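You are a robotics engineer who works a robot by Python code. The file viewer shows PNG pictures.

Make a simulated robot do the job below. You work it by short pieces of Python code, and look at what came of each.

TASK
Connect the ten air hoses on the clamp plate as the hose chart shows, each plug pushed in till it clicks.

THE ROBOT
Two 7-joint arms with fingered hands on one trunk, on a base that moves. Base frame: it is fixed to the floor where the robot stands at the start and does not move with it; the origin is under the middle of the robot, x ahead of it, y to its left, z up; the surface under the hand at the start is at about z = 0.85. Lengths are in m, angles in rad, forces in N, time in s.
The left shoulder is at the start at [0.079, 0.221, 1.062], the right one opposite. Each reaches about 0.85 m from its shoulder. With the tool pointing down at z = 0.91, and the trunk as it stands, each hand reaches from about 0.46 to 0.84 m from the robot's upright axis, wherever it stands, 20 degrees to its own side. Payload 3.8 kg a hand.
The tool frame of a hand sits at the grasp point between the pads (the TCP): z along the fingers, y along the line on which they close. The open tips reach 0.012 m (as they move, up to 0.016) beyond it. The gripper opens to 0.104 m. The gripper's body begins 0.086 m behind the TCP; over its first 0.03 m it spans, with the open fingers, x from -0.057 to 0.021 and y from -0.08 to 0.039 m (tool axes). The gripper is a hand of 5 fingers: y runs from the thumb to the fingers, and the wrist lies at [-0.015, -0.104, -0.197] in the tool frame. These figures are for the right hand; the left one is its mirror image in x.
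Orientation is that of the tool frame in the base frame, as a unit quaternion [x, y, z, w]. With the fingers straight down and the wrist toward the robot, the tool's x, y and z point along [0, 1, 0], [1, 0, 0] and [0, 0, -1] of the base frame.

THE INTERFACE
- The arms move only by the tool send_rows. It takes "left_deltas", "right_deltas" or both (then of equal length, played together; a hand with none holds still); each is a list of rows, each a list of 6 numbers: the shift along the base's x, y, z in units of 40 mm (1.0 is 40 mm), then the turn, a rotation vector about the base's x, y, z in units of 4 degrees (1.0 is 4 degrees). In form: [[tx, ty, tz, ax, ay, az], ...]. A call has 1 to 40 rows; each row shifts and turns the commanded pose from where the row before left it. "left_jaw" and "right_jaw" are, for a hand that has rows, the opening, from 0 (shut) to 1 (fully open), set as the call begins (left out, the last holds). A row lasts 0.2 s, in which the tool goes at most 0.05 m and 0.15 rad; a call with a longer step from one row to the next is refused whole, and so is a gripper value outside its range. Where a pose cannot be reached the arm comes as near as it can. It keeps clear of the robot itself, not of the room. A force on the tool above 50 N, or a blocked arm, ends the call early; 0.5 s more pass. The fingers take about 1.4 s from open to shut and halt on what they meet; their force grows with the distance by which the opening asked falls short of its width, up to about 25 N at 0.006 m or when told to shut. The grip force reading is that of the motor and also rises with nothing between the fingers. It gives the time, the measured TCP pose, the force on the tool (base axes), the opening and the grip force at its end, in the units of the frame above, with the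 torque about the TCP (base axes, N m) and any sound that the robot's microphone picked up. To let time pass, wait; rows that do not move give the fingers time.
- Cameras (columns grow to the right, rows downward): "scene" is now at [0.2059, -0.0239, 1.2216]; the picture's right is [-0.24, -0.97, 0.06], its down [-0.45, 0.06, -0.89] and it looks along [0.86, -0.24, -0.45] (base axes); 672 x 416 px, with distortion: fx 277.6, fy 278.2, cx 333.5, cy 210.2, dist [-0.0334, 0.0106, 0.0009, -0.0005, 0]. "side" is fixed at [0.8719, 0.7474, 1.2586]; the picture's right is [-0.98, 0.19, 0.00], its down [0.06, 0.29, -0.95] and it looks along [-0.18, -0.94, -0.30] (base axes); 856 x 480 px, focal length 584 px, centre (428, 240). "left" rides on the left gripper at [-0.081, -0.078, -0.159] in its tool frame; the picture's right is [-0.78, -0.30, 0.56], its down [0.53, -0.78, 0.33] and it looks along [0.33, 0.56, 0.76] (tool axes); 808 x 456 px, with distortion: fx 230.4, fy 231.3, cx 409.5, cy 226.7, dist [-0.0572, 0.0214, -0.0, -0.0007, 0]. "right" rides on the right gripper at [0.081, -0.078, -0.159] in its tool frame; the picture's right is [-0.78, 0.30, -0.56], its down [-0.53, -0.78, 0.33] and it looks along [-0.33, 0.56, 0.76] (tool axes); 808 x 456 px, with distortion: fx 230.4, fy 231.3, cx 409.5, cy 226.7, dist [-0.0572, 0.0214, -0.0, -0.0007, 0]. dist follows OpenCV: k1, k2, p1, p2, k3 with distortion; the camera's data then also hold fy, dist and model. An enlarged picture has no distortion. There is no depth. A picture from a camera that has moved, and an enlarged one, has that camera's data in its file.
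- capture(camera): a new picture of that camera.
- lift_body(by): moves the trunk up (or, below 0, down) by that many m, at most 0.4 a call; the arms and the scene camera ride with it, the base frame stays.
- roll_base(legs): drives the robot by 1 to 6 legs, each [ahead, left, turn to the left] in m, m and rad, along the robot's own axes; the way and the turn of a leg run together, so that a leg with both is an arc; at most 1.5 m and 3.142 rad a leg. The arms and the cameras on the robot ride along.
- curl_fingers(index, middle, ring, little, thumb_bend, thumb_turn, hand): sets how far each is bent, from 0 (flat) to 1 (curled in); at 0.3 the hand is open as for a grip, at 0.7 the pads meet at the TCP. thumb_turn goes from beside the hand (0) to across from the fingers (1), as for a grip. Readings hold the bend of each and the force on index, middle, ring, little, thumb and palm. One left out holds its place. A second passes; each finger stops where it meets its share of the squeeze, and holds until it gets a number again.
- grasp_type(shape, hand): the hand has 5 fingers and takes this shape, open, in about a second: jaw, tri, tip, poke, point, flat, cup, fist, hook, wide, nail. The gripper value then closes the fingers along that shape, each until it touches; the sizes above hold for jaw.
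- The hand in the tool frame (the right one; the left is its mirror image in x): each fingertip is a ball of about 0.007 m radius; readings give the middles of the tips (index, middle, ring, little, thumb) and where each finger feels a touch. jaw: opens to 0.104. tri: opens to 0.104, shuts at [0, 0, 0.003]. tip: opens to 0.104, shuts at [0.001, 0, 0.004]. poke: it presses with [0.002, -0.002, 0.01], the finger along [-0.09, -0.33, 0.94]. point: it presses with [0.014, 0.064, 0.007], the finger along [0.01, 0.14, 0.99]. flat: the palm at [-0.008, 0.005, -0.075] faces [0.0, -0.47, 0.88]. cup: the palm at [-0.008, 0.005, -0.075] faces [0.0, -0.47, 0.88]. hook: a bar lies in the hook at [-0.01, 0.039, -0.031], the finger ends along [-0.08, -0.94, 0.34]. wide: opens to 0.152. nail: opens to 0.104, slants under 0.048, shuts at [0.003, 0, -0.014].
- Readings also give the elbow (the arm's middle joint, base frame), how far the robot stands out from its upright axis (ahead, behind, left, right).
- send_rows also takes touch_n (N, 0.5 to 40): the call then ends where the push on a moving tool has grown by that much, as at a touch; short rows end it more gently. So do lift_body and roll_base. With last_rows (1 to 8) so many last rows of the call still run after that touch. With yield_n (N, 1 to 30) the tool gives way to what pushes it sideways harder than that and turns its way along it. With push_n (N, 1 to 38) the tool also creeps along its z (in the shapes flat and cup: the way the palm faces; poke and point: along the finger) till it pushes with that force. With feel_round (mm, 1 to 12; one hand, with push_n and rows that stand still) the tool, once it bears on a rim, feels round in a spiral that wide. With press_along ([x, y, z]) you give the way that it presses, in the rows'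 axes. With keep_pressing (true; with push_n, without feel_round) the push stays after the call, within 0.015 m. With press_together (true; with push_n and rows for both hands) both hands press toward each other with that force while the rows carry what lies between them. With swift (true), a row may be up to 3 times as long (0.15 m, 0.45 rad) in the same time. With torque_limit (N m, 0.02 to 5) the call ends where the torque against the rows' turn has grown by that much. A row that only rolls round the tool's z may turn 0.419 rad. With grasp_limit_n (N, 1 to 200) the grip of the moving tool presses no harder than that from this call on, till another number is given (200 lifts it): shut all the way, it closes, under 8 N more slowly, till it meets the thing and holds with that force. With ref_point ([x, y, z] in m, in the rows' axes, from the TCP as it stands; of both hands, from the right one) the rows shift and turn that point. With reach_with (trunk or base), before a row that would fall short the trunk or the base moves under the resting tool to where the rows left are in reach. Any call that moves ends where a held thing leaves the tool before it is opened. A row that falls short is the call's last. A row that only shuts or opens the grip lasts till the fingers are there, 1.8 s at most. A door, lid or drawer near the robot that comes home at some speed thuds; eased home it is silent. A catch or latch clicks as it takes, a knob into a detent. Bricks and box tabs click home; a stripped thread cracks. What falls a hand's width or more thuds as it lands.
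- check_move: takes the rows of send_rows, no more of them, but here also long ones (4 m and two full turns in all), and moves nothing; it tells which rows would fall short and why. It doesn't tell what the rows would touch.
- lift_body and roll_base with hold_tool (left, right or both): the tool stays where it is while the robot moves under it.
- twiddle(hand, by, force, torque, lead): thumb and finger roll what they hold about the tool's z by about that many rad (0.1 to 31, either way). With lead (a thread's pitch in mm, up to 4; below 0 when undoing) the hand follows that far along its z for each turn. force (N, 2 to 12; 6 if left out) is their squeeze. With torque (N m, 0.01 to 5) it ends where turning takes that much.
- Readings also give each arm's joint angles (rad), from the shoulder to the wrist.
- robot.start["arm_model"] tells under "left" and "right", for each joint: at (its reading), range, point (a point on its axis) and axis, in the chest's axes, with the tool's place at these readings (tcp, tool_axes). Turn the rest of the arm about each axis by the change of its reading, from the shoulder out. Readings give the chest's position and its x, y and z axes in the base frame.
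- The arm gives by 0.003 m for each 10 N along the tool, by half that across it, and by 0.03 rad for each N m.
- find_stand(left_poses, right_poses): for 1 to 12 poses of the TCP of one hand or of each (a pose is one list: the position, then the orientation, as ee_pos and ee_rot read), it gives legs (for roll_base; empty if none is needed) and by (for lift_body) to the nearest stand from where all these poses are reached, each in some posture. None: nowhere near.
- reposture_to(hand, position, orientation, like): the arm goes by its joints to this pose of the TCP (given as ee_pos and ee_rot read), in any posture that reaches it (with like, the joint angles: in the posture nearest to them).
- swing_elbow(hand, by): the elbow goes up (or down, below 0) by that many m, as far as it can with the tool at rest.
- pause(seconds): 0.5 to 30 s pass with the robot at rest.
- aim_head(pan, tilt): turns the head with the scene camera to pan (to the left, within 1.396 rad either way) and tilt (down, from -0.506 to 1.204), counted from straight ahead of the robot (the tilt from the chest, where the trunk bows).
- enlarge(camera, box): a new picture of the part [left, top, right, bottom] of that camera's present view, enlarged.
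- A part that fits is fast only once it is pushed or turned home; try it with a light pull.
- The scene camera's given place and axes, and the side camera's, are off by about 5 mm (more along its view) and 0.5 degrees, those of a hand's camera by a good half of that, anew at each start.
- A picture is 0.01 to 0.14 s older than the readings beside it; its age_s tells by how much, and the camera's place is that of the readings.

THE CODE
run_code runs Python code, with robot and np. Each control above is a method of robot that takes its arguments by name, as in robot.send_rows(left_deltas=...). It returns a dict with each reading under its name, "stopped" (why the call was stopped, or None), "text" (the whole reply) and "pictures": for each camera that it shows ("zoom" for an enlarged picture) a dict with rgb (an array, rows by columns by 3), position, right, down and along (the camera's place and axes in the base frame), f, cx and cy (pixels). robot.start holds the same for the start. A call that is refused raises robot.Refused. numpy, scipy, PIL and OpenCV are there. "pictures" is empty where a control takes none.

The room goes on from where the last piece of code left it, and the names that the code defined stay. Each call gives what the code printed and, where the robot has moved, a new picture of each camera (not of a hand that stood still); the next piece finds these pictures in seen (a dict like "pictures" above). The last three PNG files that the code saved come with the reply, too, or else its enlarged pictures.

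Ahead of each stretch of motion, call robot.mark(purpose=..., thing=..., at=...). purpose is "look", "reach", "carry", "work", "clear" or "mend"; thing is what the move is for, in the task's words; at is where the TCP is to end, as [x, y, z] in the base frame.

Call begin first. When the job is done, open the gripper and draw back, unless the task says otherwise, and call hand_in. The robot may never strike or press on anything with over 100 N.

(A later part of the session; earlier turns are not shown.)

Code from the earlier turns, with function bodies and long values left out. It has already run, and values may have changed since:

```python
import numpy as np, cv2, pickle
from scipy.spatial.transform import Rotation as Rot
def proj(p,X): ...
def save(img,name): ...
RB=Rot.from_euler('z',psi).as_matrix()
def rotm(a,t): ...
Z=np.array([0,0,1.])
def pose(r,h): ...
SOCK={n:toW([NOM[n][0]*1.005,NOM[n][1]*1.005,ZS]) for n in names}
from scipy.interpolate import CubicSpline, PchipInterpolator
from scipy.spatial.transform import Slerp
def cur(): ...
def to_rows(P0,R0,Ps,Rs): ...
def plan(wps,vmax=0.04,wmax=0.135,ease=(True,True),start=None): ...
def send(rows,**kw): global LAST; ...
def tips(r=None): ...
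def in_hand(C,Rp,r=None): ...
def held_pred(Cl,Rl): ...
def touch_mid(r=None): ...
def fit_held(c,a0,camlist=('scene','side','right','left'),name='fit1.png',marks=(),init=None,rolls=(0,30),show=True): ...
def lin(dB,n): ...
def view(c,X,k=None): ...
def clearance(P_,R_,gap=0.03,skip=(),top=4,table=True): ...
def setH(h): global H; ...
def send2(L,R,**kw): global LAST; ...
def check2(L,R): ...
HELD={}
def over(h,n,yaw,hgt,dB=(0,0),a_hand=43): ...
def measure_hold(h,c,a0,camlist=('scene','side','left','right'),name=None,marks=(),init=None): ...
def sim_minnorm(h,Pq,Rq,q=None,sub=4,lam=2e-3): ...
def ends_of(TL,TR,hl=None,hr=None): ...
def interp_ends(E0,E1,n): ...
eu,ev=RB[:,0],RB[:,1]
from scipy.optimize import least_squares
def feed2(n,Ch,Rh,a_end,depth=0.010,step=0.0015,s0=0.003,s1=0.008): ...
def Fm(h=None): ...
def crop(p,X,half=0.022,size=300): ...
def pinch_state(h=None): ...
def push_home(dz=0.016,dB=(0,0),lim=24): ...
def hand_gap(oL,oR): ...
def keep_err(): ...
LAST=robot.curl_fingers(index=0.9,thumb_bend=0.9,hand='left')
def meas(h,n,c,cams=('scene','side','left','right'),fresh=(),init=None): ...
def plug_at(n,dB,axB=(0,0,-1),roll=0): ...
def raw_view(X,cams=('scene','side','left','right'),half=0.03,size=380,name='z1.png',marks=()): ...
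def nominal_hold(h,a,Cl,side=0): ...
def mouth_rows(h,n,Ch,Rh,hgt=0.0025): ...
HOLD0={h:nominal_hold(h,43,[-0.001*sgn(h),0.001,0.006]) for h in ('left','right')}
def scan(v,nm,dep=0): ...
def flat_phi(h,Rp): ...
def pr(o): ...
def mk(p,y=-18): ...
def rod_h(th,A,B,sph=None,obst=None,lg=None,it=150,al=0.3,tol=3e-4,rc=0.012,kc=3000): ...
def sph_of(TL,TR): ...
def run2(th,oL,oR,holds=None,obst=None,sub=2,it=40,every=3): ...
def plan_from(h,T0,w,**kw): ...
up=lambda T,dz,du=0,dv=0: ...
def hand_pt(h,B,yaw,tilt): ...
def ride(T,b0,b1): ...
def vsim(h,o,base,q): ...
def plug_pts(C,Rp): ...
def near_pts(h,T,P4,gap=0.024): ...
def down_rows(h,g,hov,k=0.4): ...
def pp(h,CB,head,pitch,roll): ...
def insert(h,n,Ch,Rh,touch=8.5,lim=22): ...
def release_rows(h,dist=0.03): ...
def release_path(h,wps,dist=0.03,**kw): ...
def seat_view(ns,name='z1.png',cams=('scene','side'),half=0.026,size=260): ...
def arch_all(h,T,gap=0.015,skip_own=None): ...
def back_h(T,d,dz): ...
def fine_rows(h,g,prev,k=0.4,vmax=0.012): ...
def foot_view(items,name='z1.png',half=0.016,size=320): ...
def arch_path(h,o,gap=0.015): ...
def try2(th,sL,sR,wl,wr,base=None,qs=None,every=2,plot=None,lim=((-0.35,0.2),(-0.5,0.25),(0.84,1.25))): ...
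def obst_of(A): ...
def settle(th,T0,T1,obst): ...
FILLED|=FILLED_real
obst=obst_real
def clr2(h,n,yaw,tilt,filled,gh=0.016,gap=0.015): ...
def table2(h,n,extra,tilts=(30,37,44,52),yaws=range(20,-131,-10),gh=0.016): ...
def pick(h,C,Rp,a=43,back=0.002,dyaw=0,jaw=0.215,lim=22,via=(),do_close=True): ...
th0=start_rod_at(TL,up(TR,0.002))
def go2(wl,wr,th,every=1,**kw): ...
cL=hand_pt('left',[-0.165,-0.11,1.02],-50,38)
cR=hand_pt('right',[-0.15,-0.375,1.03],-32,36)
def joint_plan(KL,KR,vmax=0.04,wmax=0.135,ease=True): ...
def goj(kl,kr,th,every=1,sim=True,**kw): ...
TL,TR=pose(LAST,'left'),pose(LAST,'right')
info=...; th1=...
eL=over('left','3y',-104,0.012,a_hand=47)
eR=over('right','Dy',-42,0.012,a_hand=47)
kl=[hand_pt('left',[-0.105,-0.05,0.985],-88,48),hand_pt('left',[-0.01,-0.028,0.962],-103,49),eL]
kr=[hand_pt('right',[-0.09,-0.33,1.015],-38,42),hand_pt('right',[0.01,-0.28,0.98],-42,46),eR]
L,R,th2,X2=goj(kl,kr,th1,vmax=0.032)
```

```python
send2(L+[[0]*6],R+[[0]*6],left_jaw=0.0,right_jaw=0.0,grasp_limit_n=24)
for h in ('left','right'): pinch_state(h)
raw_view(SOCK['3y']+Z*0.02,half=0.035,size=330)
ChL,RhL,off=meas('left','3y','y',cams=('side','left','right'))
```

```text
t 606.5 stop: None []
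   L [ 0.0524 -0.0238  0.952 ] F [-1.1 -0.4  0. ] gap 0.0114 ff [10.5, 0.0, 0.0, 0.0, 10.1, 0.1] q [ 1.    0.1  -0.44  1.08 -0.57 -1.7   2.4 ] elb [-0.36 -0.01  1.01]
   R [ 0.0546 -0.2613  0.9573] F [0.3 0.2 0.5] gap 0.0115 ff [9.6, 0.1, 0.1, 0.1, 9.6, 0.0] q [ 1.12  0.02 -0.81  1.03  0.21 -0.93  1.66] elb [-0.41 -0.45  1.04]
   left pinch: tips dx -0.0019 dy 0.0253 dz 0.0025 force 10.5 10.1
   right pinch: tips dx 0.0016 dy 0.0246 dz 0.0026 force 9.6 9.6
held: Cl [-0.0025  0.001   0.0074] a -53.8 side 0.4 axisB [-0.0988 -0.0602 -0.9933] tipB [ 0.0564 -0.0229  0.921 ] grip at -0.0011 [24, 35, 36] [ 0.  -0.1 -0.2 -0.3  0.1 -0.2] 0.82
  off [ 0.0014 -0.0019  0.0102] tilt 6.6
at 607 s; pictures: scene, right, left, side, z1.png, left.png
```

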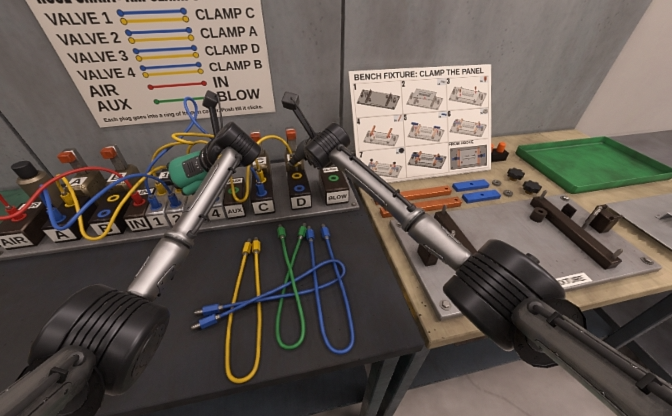

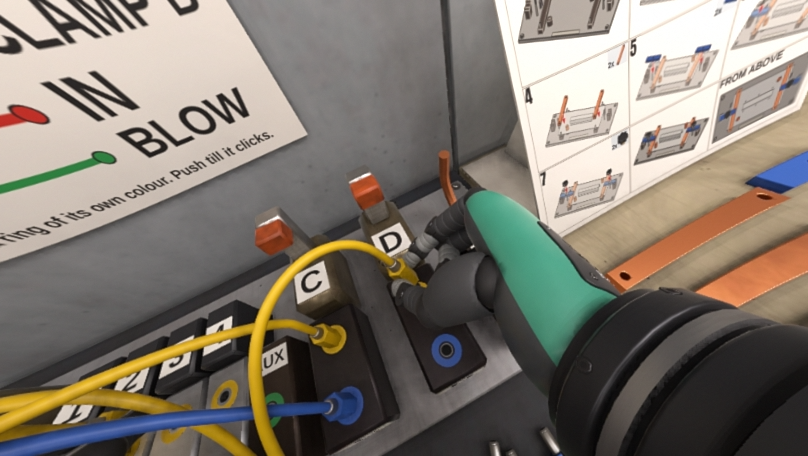

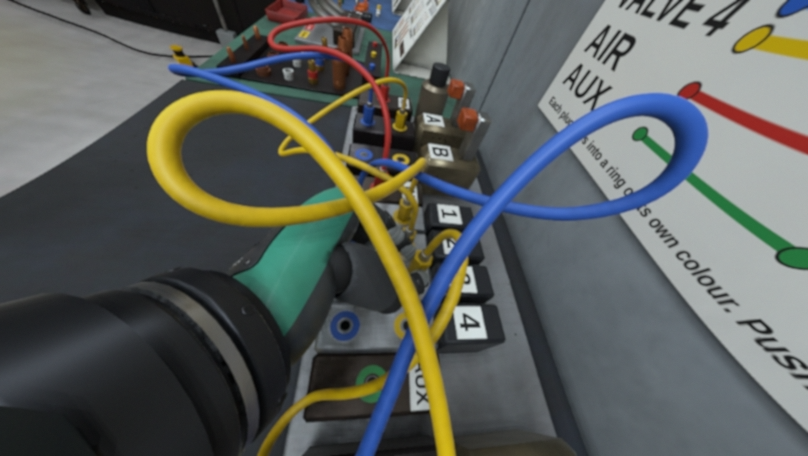

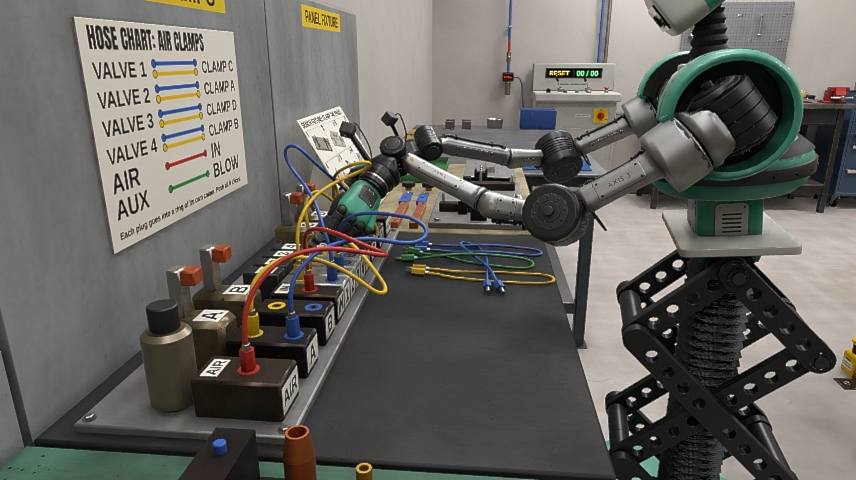

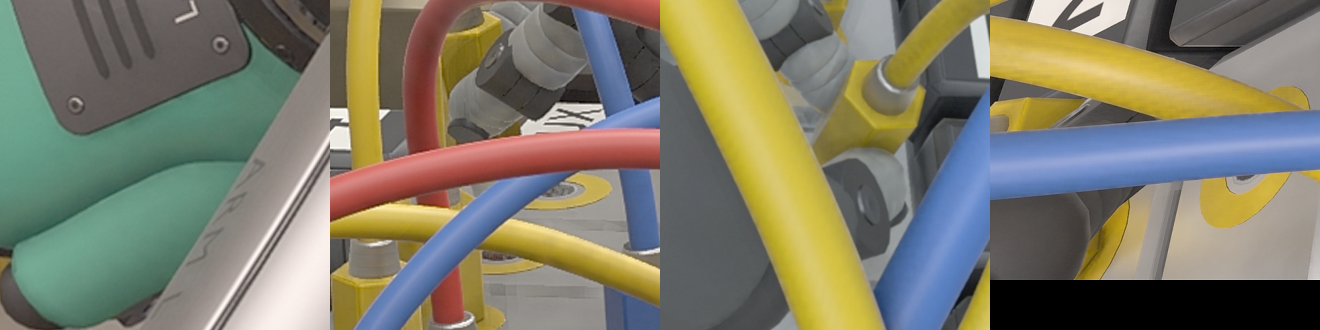

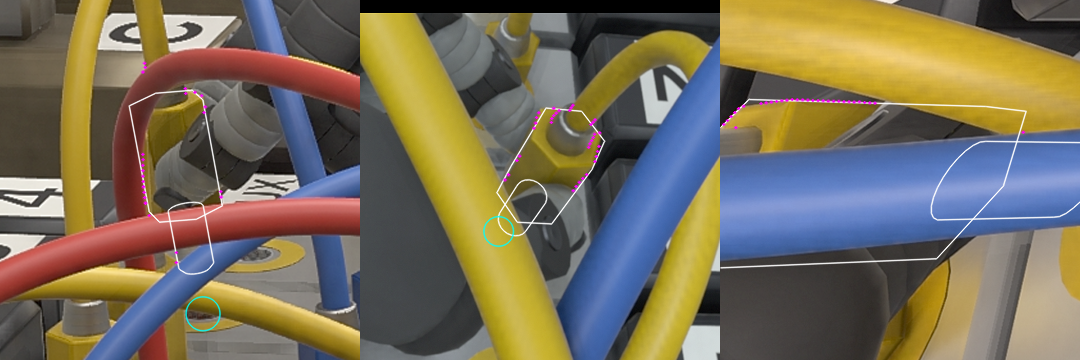

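```python
setH('left'); robot.mark(purpose='work',thing='yellow plug into valve 3',at=[float(x) for x in SOCK['3y']+Z*0.017])
send(mouth_rows('left','3y',ChL,RhL,hgt=0.003)+[[0]*6],jaw=0.0,grasp_limit_n=24,touch_n=4); pinch_state()
Ch,Rh=held_pred(*HELD['left']); print('  mouth off',((Ch+Rh[:,2]*0.028-SOCK['3y'])@RB).round(4))
raw_view(SOCK['3y']+Z*0.015,cams=('side','left','right'),half=0.03,size=400,marks=[SOCK['3y']])
ChL,RhL,off=meas('left','3y','y',cams=('side','left'))
```

```text
t 608.4 stop: None | tcpB [ 0.0518 -0.0204  0.9453] F [ 0.6  0.3 -0.1] gap 0.0134 ff [9.6, 0.1, 0.1, 0.0, 9.3, 0.0] q [ 0.99  0.1  -0.44  1.08 -0.57 -1.69  2.4 ] []
   left pinch: tips dx -0.0009 dy 0.0258 dz 0.0018 force 9.6 9.3
  mouth off [0.0008 0.0015 0.0035]
held: Cl [-0.0045 -0.0004  0.004 ] a -46.0 side 9.5 axisB [-0.0066  0.1271 -0.9919] tipB [ 0.0574 -0.0157  0.9182] grip at 0.0020 [28, 29] [-0.   0.   0.1 -0. ] 0.81
  off [0.0024 0.0053 0.0074] tilt 7.3
at 611 s; pictures: scene, left, side, z1.png, left.png
```

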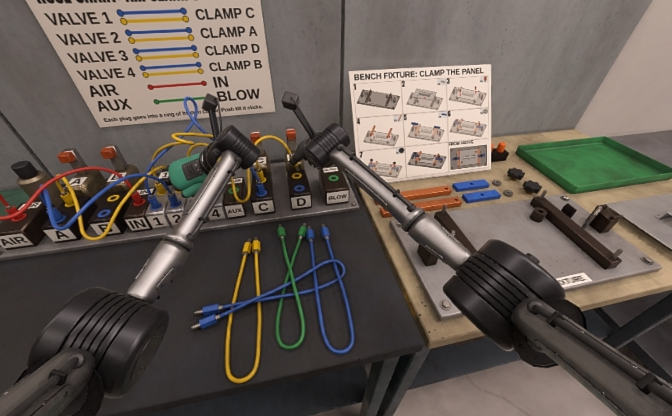

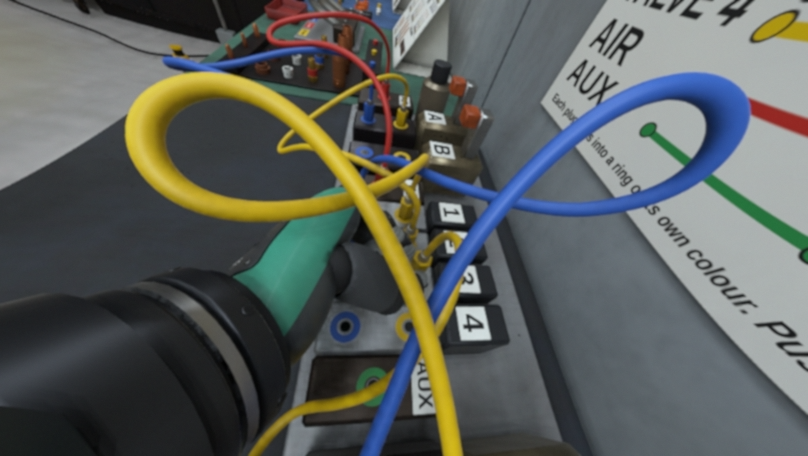

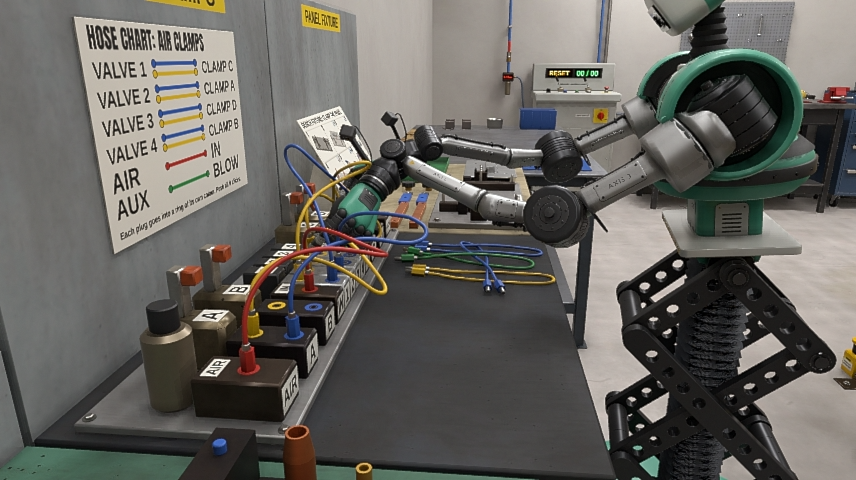

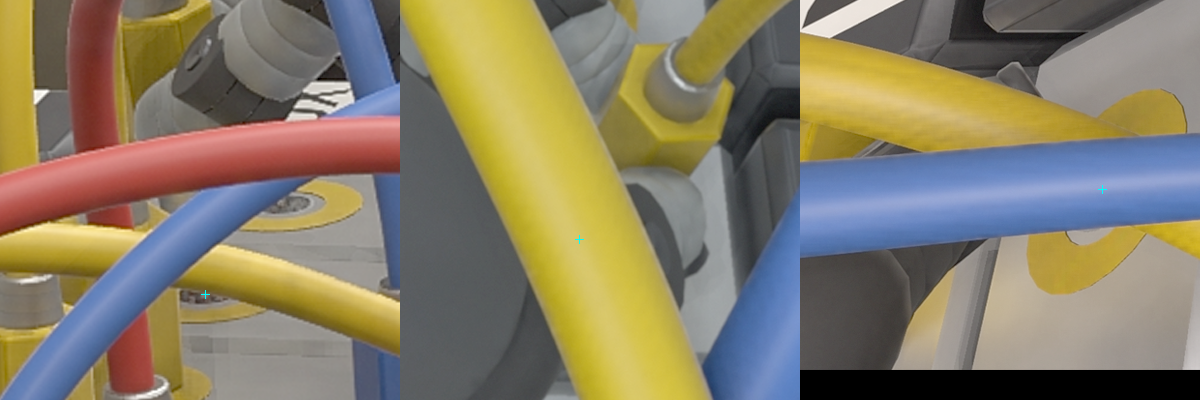

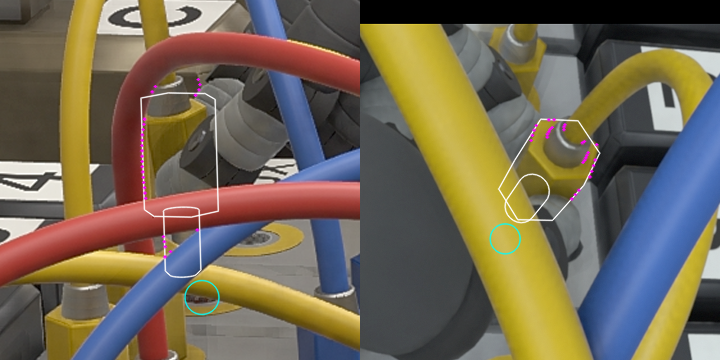

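```python
raw_view(SOCK['3y']+Z*0.025,cams=('side','left'),half=0.03,size=640,marks=[SOCK['3y'],SOCK['3y']+Z*0.044])
```

```text
at 611 s; pictures: z1.png
```

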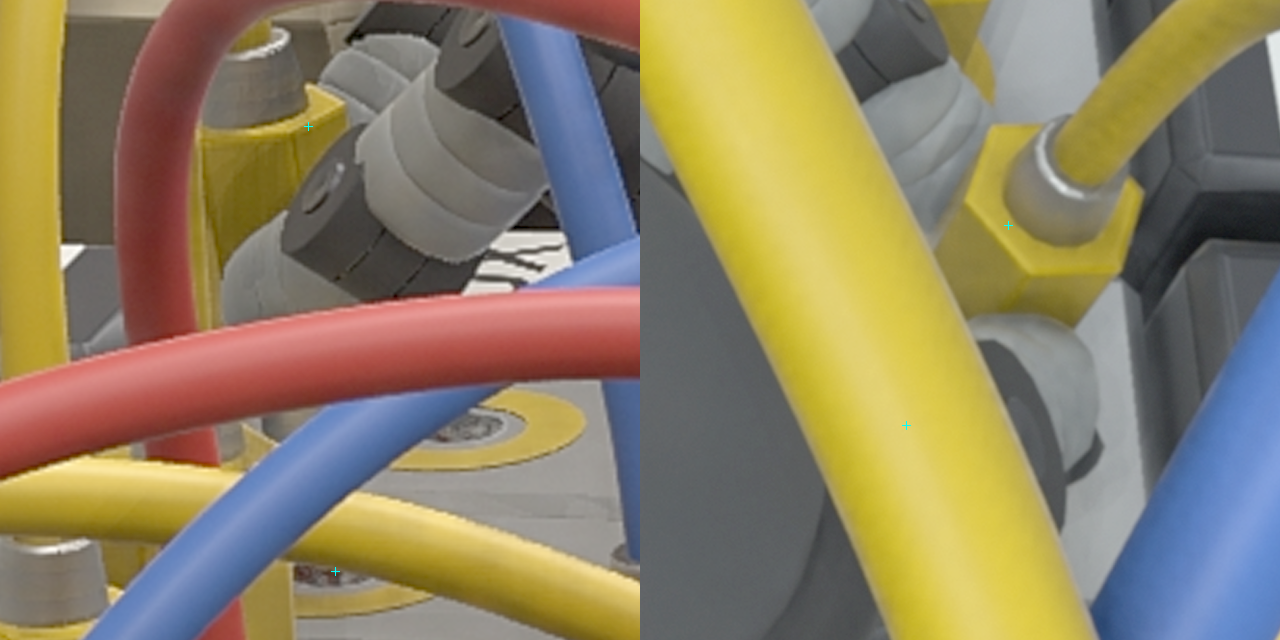

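```python
def pix(z,X,half,size):
    c0=proj(z,X)[0]; kk=size/(2*half*z['f']/((X-z['position'])@z['along'])); return lambda P:(proj(z,np.atleast_2d(P))-c0)*kk+size/2
def hand_fit(X,half,size,feats,C0,R0,prior=None,name='z2.png'):
    """feats: cam -> dict(v=[top vertices], e=[(p,q) long edges], top=(x,y), col=(x,y), tip=(x,y), b=[bottom vertices])"""
    zs={k:view(k,X) for k in feats}; px={k:pix(zs[k],X,half,size) for k in feats}; ang=np.radians(np.arange(6)*60); V=np.c_[np.cos(ang),np.sin(ang),0*ang]*0.0085
    def model(p): return C0+p[:3],Rot.from_rotvec(p[3:]).as_matrix()@R0
    def f(p):
        C,Rp=model(p); r=[]; top=C-Rp[:,2]*0.013; Vt=top+V@Rp.T; Vb=Vt+Rp[:,2]*0.026
        for k,d in feats.items():
            m=lambda q:np.array([q[0]%size,q[1]],float); a=px[k](Vt); b=px[k](Vb)
            for key,A in (('v',a),('b',b)):
                for q in d.get(key,[]): e=A-m(q); r+=list(e[np.linalg.norm(e,axis=1).argmin()]/4)
            for q1,q2 in d.get('e',[]):
                i=np.linalg.norm(a-m(q1),axis=1).argmin(); t=(b[i]-a[i])/np.linalg.norm(b[i]-a[i]); n_=np.array([-t[1],t[0]]); r+=[((m(q2)-m(q1))@n_)/2.5]
            for key,s in (('top',-0.013),('col',-0.0205),('tip',0.028)):
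                if key in d: r+=list((px[k](C+Rp[:,2]*s)[0]-m(d[key]))/4)
        return np.r_[r,prior(C,Rp) if prior else []]
    best=min((least_squares(f,np.r_[0,0,0,R0[:,2]*np.radians(ro)],x_scale=[.001]*3+[.05]*3) for ro in (0,20,40)),key=lambda s:s.cost); C,Rp=model(best.x)
    J=best.jac; cov=np.linalg.pinv(J.T@J); G=np.c_[np.eye(3),-np.array([[0,-1,0],[1,0,0],[0,0,0]])*0]; d=Rp[:,2]*0.028; G[:,3:]=-np.array([[0,-d[2],d[1]],[d[2],0,-d[0]],[-d[1],d[0],0]])
    print('cost %.1f n %d'%(best.cost,len(best.fun)),'axisB',(Rp[:,2]@RB).round(3),'tip sd',np.sqrt(np.diag(RB.T@G@cov@G.T@RB)).round(4))
    tiles=[]
    for k in feats:
        im=np.ascontiguousarray(crop(zs[k],X,half,size)); Vt=C-Rp[:,2]*0.013+V@Rp.T; a=px[k](Vt); b=px[k](Vt+Rp[:,2]*0.026)
        for P_ in (a,b): cv2.polylines(im,[P_.astype(np.int32)],True,(255,255,255),1,cv2.LINE_AA)
        for p_,q_ in zip(a,b): cv2.line(im,tuple(p_.astype(int)),tuple(q_.astype(int)),(255,255,255),1,cv2.LINE_AA)
        cv2.drawMarker(im,tuple(px[k](C+Rp[:,2]*0.028)[0].astype(int)),(255,0,255),cv2.MARKER_CROSS,12,2); tiles.append(im)
    save(np.hstack(tiles),name); return C,Rp
def pinch_prior(h,sd=0.12):
    setH(h); P_,R_=cur(); g=P_+R_@touch_mid(); ey=R_[:,1]
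    return lambda C,Rp:np.r_[((g-C)@Rp)[:2]/0.0015,Rp[:,2]@ey/sd]
keep_err(); setH('left'); C0,R0=plug_at('3y',[0.003,0.002,0.004],(-0.06,0,-1))
feats={'left':dict(v=[(995,127),(968,200),(1027,275),(1117,272),(1143,198)],e=[((1027,275),(1000,312)),((968,200),(935,245)),((1117,272),(1075,325))],col=(1086,155)),
       'side':dict(top=(255,110),col=(247,44),e=[((200,135),(220,325))],v=[(345,103)])}
ChL,RhL=hand_fit(SOCK['3y']+Z*0.025,0.03,640,feats,C0,R0,pinch_prior('left')); print('off',((ChL+RhL[:,2]*0.028-SOCK['3y'])@RB).round(4),'grip mid',((cur()[0]+cur()[1]@touch_mid()-SOCK['3y'])@RB).round(4))
```

```text
cost 12.6 n 25 axisB [-0.066  0.026 -0.997] tip sd [0.0004 0.0008 0.0002]
off [0.0014 0.0032 0.0048] grip mid [-0.0013  0.0017  0.0332]
at 611 s; pictures: z2.png
```

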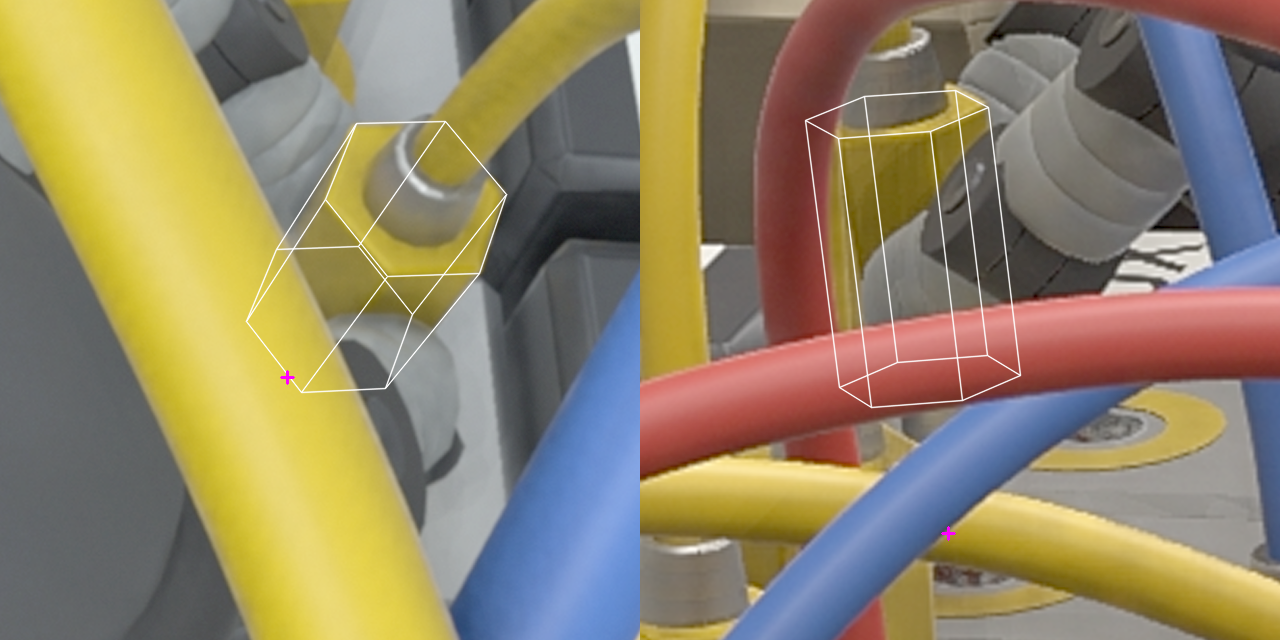

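```python
def feed_from(h,n,Ch,Rh,a_end=44,touch=8.5,lim=22,hgt=0.0025):
    setH(h); HELD[h]=in_hand(Ch,Rh); P_,R_=cur(); d=SOCK[n]+Z*hgt-(Ch+Rh[:,2]*0.028)
    if d[2]>0: d[2]=0
    send(lin(d@RB,2)+[[0]*6],jaw=0.0,grasp_limit_n=lim,touch_n=4)
    Ch,Rh=held_pred(*HELD[h]); print('  mouth off',((Ch+Rh[:,2]*0.028-SOCK[n])@RB).round(4))
    rows,Ps=feed2(n,Ch,Rh,a_end); r=send(rows+[[0]*6]*2,touch_n=touch,jaw=0.0,grasp_limit_n=lim); pinch_state()
    print('  short of plan by',((cur()[0]-Ps[-1])@RB).round(4)); return cur()[0][2]-Ps[-1][2]
sh=feed_from('left','3y',ChL-ev*0.0005,RhL,a_end=45)
raw_view(SOCK['3y']+Z*0.02,cams=('side','left'),half=0.03,size=480,marks=[SOCK['3y'],SOCK['3y']+Z*0.032])
```

```text
t 611.7 stop: None | tcpB [ 0.0517 -0.0241  0.9423] F [ 0.4  0.1 -0.2] gap 0.0143 ff [9.4, 0.1, 0.0, 0.1, 9.0, 0.0] q [ 0.98  0.1  -0.44  1.07 -0.57 -1.69  2.41] []
  mouth off [ 0.0013 -0.001   0.0018]
hand tilt 47.5 -> 45.0 [(0.0042, 'plug2b', 'mid2'), (0.0027, 'plug2b', 'mid2'), (0.0016, 'plug2b', 'mid2')] seated [(0.0016, 'plug2b', 'mid2')]
t 614.3 stop: None | tcpB [ 0.0468 -0.0242  0.9347] F [ 0.9 -0.1  3.9] gap 0.0114 ff [20.0, 0.0, 0.1, 0.0, 20.2, 0.0] q [ 0.98  0.09 -0.43  1.06 -0.56 -1.7   2.39] []
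   left pinch: tips dx -0.0024 dy 0.0228 dz 0.0027 force 20.0 20.2
  short of plan by [-0.0018 -0.0019  0.0039]
at 616 s; pictures: scene, left, side, z1.png
```

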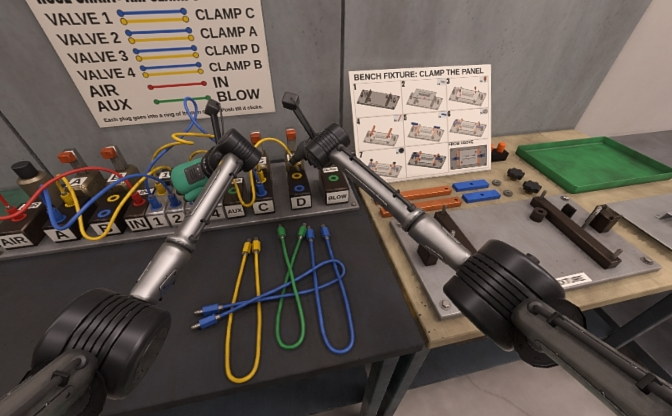

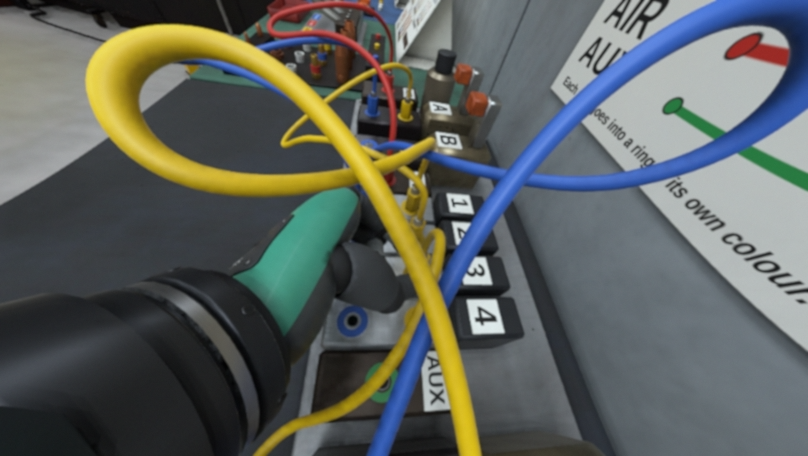

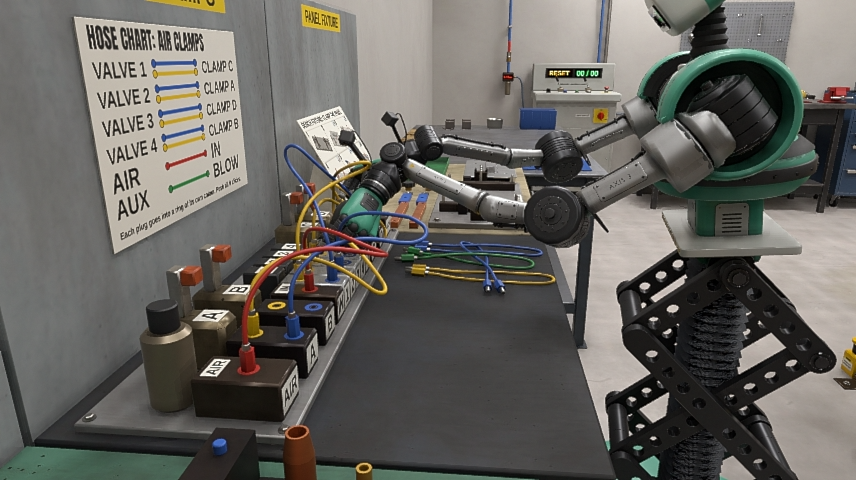

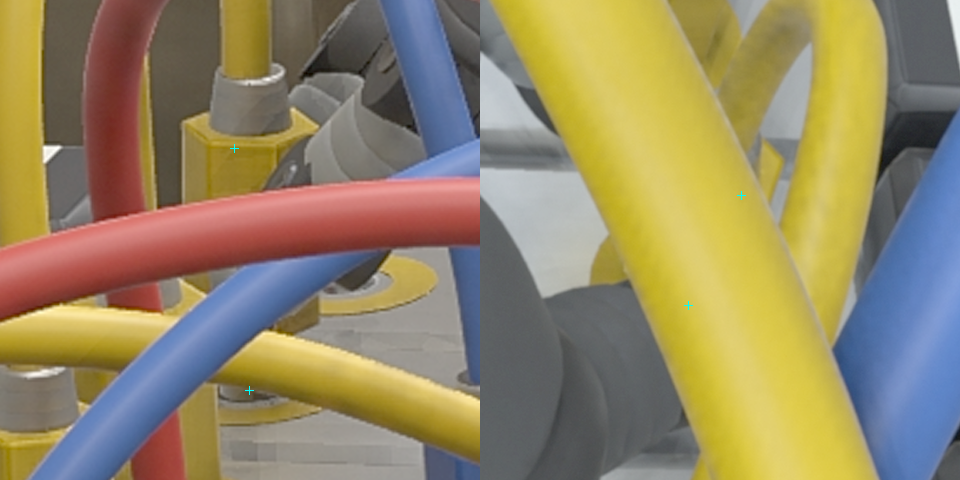

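```python
setH('left'); P_,R_=cur(); print(((tips()-SOCK['3y'])@RB).round(4)); print([((P_+R_@np.array(t)-SOCK['3y'])@RB).round(4) for t in LAST['left_touch'] if t is not None]); pinch_state('right')
raw_view(SOCK['3y']+Z*0.02,cams=('side','right','scene'),half=0.035,size=430,marks=list(tips()))
```

```text
[[-0.0066  0.0092  0.0216]
 [-0.0045 -0.0138  0.0226]]
[array([-0.0076,  0.0056,  0.0222]), array([-0.0044, -0.0089,  0.0236])]
   right pinch: tips dx -0.0002 dy 0.0237 dz 0.0020 force 9.5 9.3
at 619 s; pictures: z1.png
```

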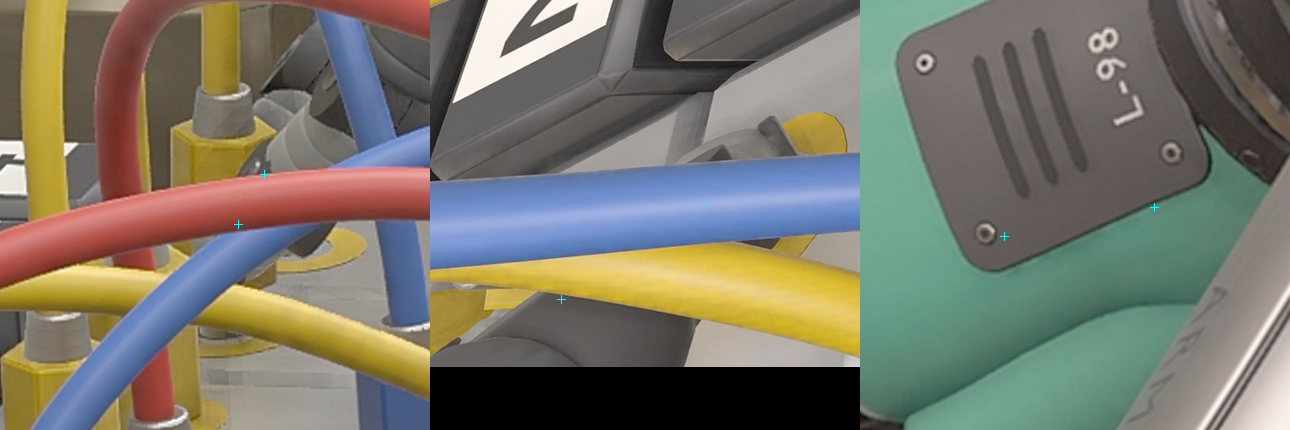

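```python
setH('left'); ok=push_home(dz=0.019,dB=(0.002,0.001),lim=22); print('snap',ok); print(((tips()-SOCK['3y'])@RB).round(4)); pinch_state('right')
raw_view(SOCK['3y']+Z*0.02,cams=('side','left'),half=0.03,size=480,marks=[SOCK['3y'],SOCK['3y']+Z*0.026])
```

```text
t 621.4 stop: None | tcpB [ 0.0472 -0.022   0.9236] F [-3.6 -0.4 14. ] gap 0.0109 ff [21.5, 0.1, 0.0, 0.0, 21.3, 0.0] q [ 0.97  0.09 -0.43  1.03 -0.56 -1.67  2.42] ['heard: snap']
   left pinch: tips dx -0.0004 dy 0.0223 dz 0.0026 force 21.5 21.3
snap True
[[-0.0062  0.0114  0.0105]
 [-0.0029 -0.0107  0.0129]]
   right pinch: tips dx 0.0008 dy 0.0235 dz 0.0028 force 9.3 9.1
at 623 s; pictures: scene, left, side, z1.png
```

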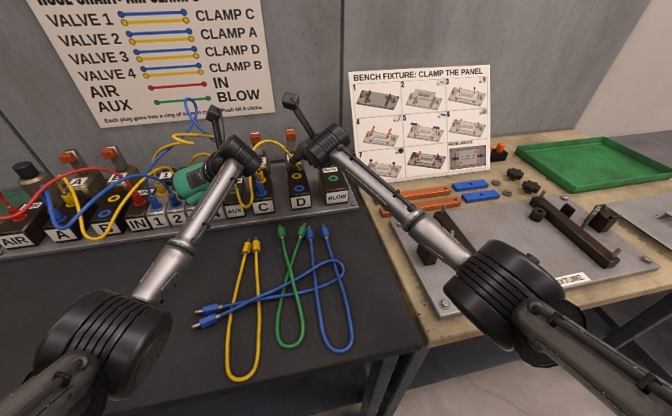

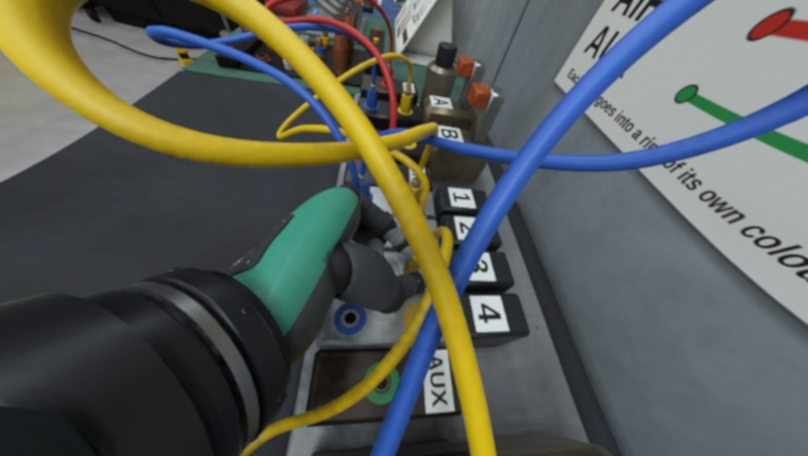

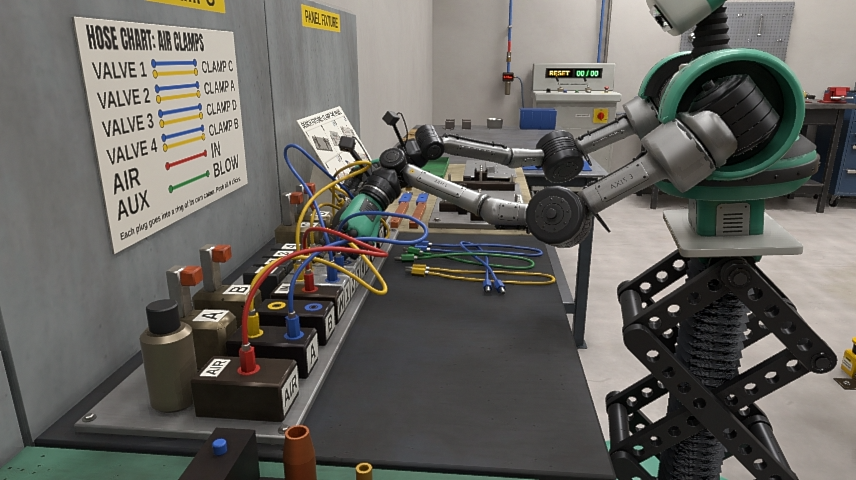

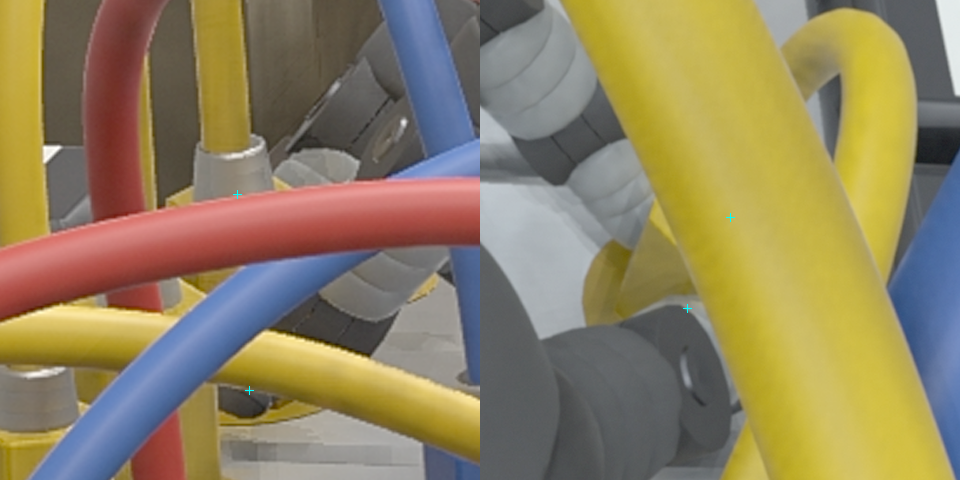

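```python
def light_pull(lim=22):
    F=Fm(); dz=(F[2]+3)/1500+0.0015
    send(lin([F[0]/2500,F[1]/2500,dz],4)+[[0]*6]*2,jaw=0.0,grasp_limit_n=lim); print('  pull',Fm().round(1)); return 'pop' not in LAST['text']
setH('left'); light_pull(); FILLED.add('3y'); pinch_state('right')
ChR,RhR,off=meas('right','Dy','y',cams=('scene','side','right'))
raw_view(SOCK['Dy']+Z*0.02,half=0.03,size=330,marks=[SOCK['Dy']])
```

```text
t 628.0 stop: None | tcpB [ 0.0475 -0.0236  0.9245] F [ 1.5 -1.4 -0.5] gap 0.011 ff [17.9, 0.0, 0.1, 0.0, 19.4, 0.0] q [ 0.97  0.09 -0.42  1.05 -0.56 -1.69  2.4 ] []
  pull [ 1.5 -1.4 -0.5]
   right pinch: tips dx -0.0010 dy 0.0250 dz 0.0018 force 9.7 9.5
held: Cl [0.0008 0.0016 0.0084] a 66.0 side 10.9 axisB [-0.0968 -0.3407 -0.9352] tipB [ 0.0587 -0.2674  0.924 ] grip at -0.0032 [17, 11, 24] [-0.1 -0.2 -0.2  0.   0.2  0.2] 0.91
  off [ 0.0037 -0.0054  0.0133] tilt 20.7
at 630 s; pictures: scene, side, right.png, z1.png
```

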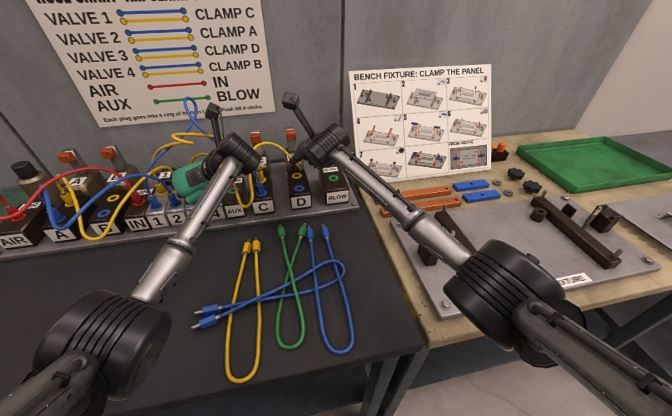

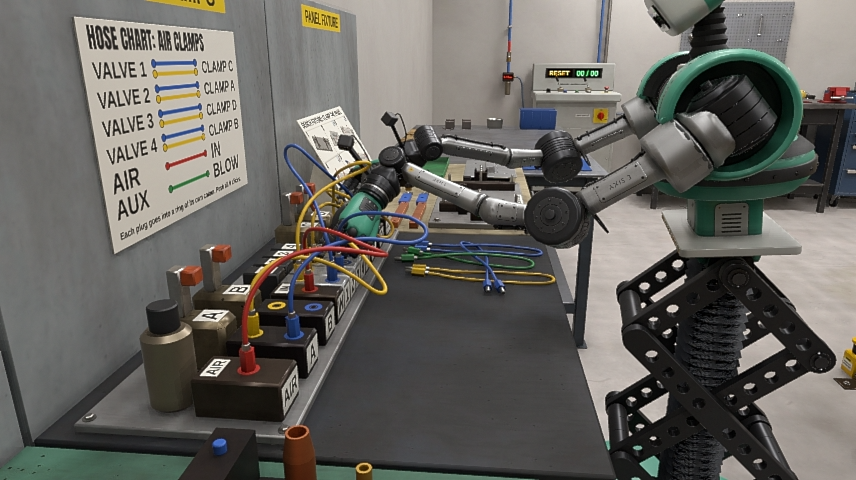

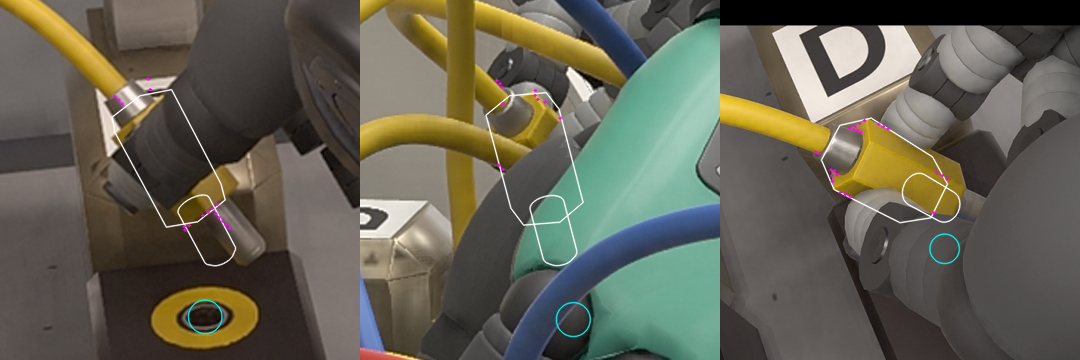

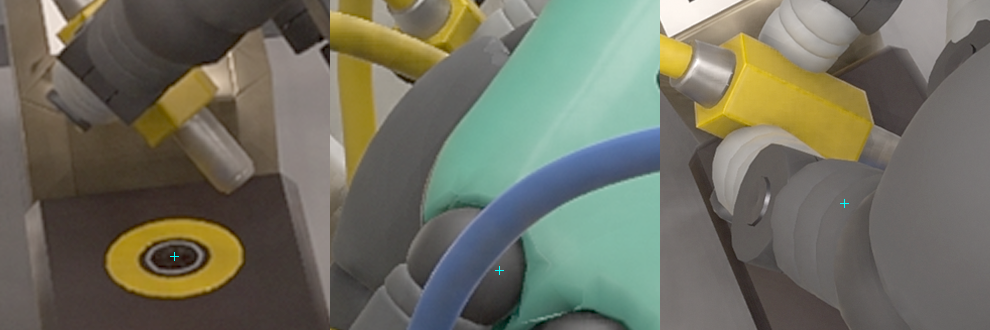

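```python
setH('right'); best=None
for a in (84,92):
    HELD['right']=nominal_hold('right',a,[-0.001,0.0015,0.005],3)
    for ro in (0,30):
        C0,R0=held_pred(*HELD['right']); Ch,Rh=fit_held('y',44,camlist=('scene','right'),init=(C0,R0@rotm(Z,np.radians(ro))),name='b%d.png'%ro,marks=[(SOCK['Dy'],0.004)]); print('    off',((Ch+Rh[:,2]*0.028-SOCK['Dy'])@RB).round(4))
raw_view(SOCK['Dy']+Z*0.025,cams=('scene','right'),half=0.035,size=560,marks=[SOCK['Dy']])
```

```text
held: Cl [-0.001   0.0007  0.0058] a 90.3 side 5.6 axisB [-0.4018 -0.5548 -0.7285] tipB [ 0.0474 -0.2751  0.9303] grip at -0.0027 [44, 39] [-0.3 -0.   0.3 -0.1] 0.53
    off [-0.0076 -0.0131  0.0195]
held: Cl [-0.001   0.0007  0.0058] a 90.3 side 5.6 axisB [-0.4016 -0.555  -0.7285] tipB [ 0.0474 -0.2751  0.9303] grip at -0.0027 [46, 38] [-0.3 -0.   0.3 -0.1] 0.5
    off [-0.0076 -0.0131  0.0195]
held: Cl [-0.001   0.0008  0.0058] a 90.4 side 5.7 axisB [-0.4008 -0.5559 -0.7283] tipB [ 0.0475 -0.2752  0.9303] grip at -0.0027 [46, 39] [-0.3 -0.1  0.3 -0. ] 0.51
    off [-0.0075 -0.0132  0.0195]
held: Cl [-0.001   0.0007  0.0058] a 90.4 side 5.6 axisB [-0.4019 -0.555  -0.7283] tipB [ 0.0474 -0.2751  0.9303] grip at -0.0027 [45, 38] [-0.3 -0.   0.3 -0.1] 0.49
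    off [-0.0076 -0.0131  0.0195]
at 630 s; pictures: b0.png, b30.png, z1.png
```

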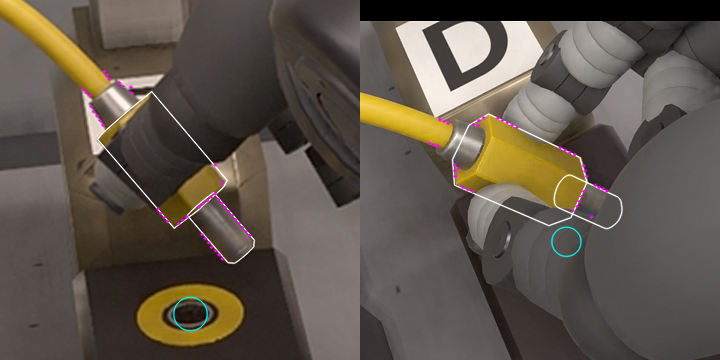

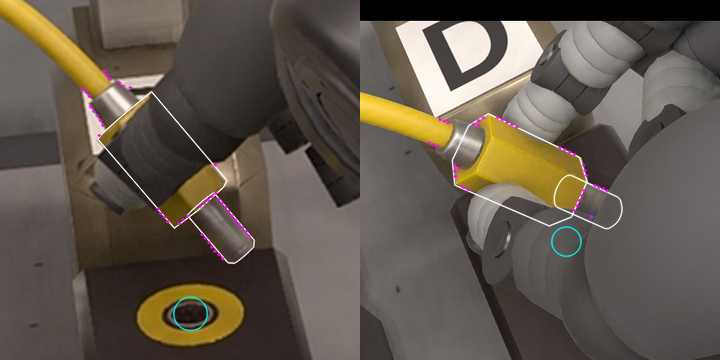

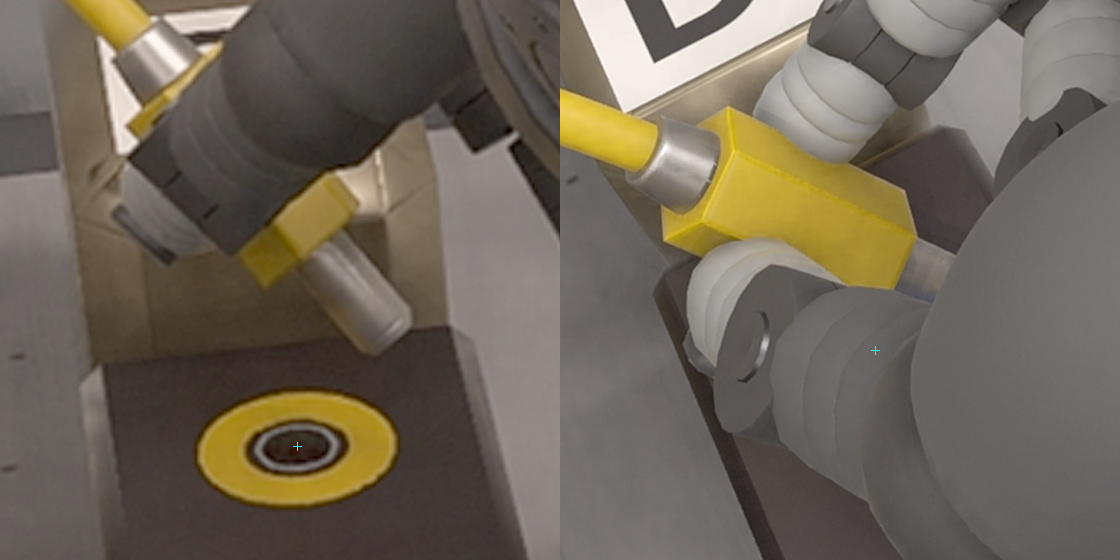

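```python
ChR,RhR=Ch,Rh; setH('right'); HELD['right']=in_hand(ChR,RhR); P_,R_=cur(); d=RhR[:,2]; dh=d*[1,1,0]; dh/=np.linalg.norm(dh)
tgt=SOCK['Dy']+Z*0.0035; T=(P_+tgt-(ChR+d*0.028),R_); print(clearance(T[0]-Z*0.004,T[1],0.015,top=3,table=False))
robot.mark(purpose='work',thing='yellow plug into clamp D',at=[float(x) for x in SOCK['Dy']+Z*0.017])
send(plan([T],vmax=0.008)[0]+[[0]*6],jaw=0.0,grasp_limit_n=24,touch_n=3); pinch_state()
ChR,RhR,off=meas('right','Dy','y',cams=('scene','right'))
```

```text
[(0.0041, 'bodyD', 'idx0'), (0.0141, 'D', 'idxT'), (0.0188, 'noz', 'midE')]
t 631.5 stop: None | tcpB [ 0.0615 -0.2491  0.9384] F [ 0.4 -0.6  0.9] gap 0.0122 ff [9.5, 0.0, 0.0, 0.0, 9.3, 0.0] q [ 1.15 -0.02 -0.86  0.92  0.21 -0.86  1.7 ] []
   right pinch: tips dx 0.0015 dy 0.0238 dz 0.0021 force 9.5 9.3
held: Cl [-0.0012  0.0008  0.0076] a 89.9 side 5.0 axisB [-0.4068 -0.5426 -0.735 ] tipB [ 0.0537 -0.2611  0.9117] grip at -0.0018 [50, 39] [ 0.1 -0.2 -0.1  0.2] 0.52
  off [-0.0013  0.0009  0.0009] tilt 42.7
at 632 s; pictures: scene, right, side, right.png
```

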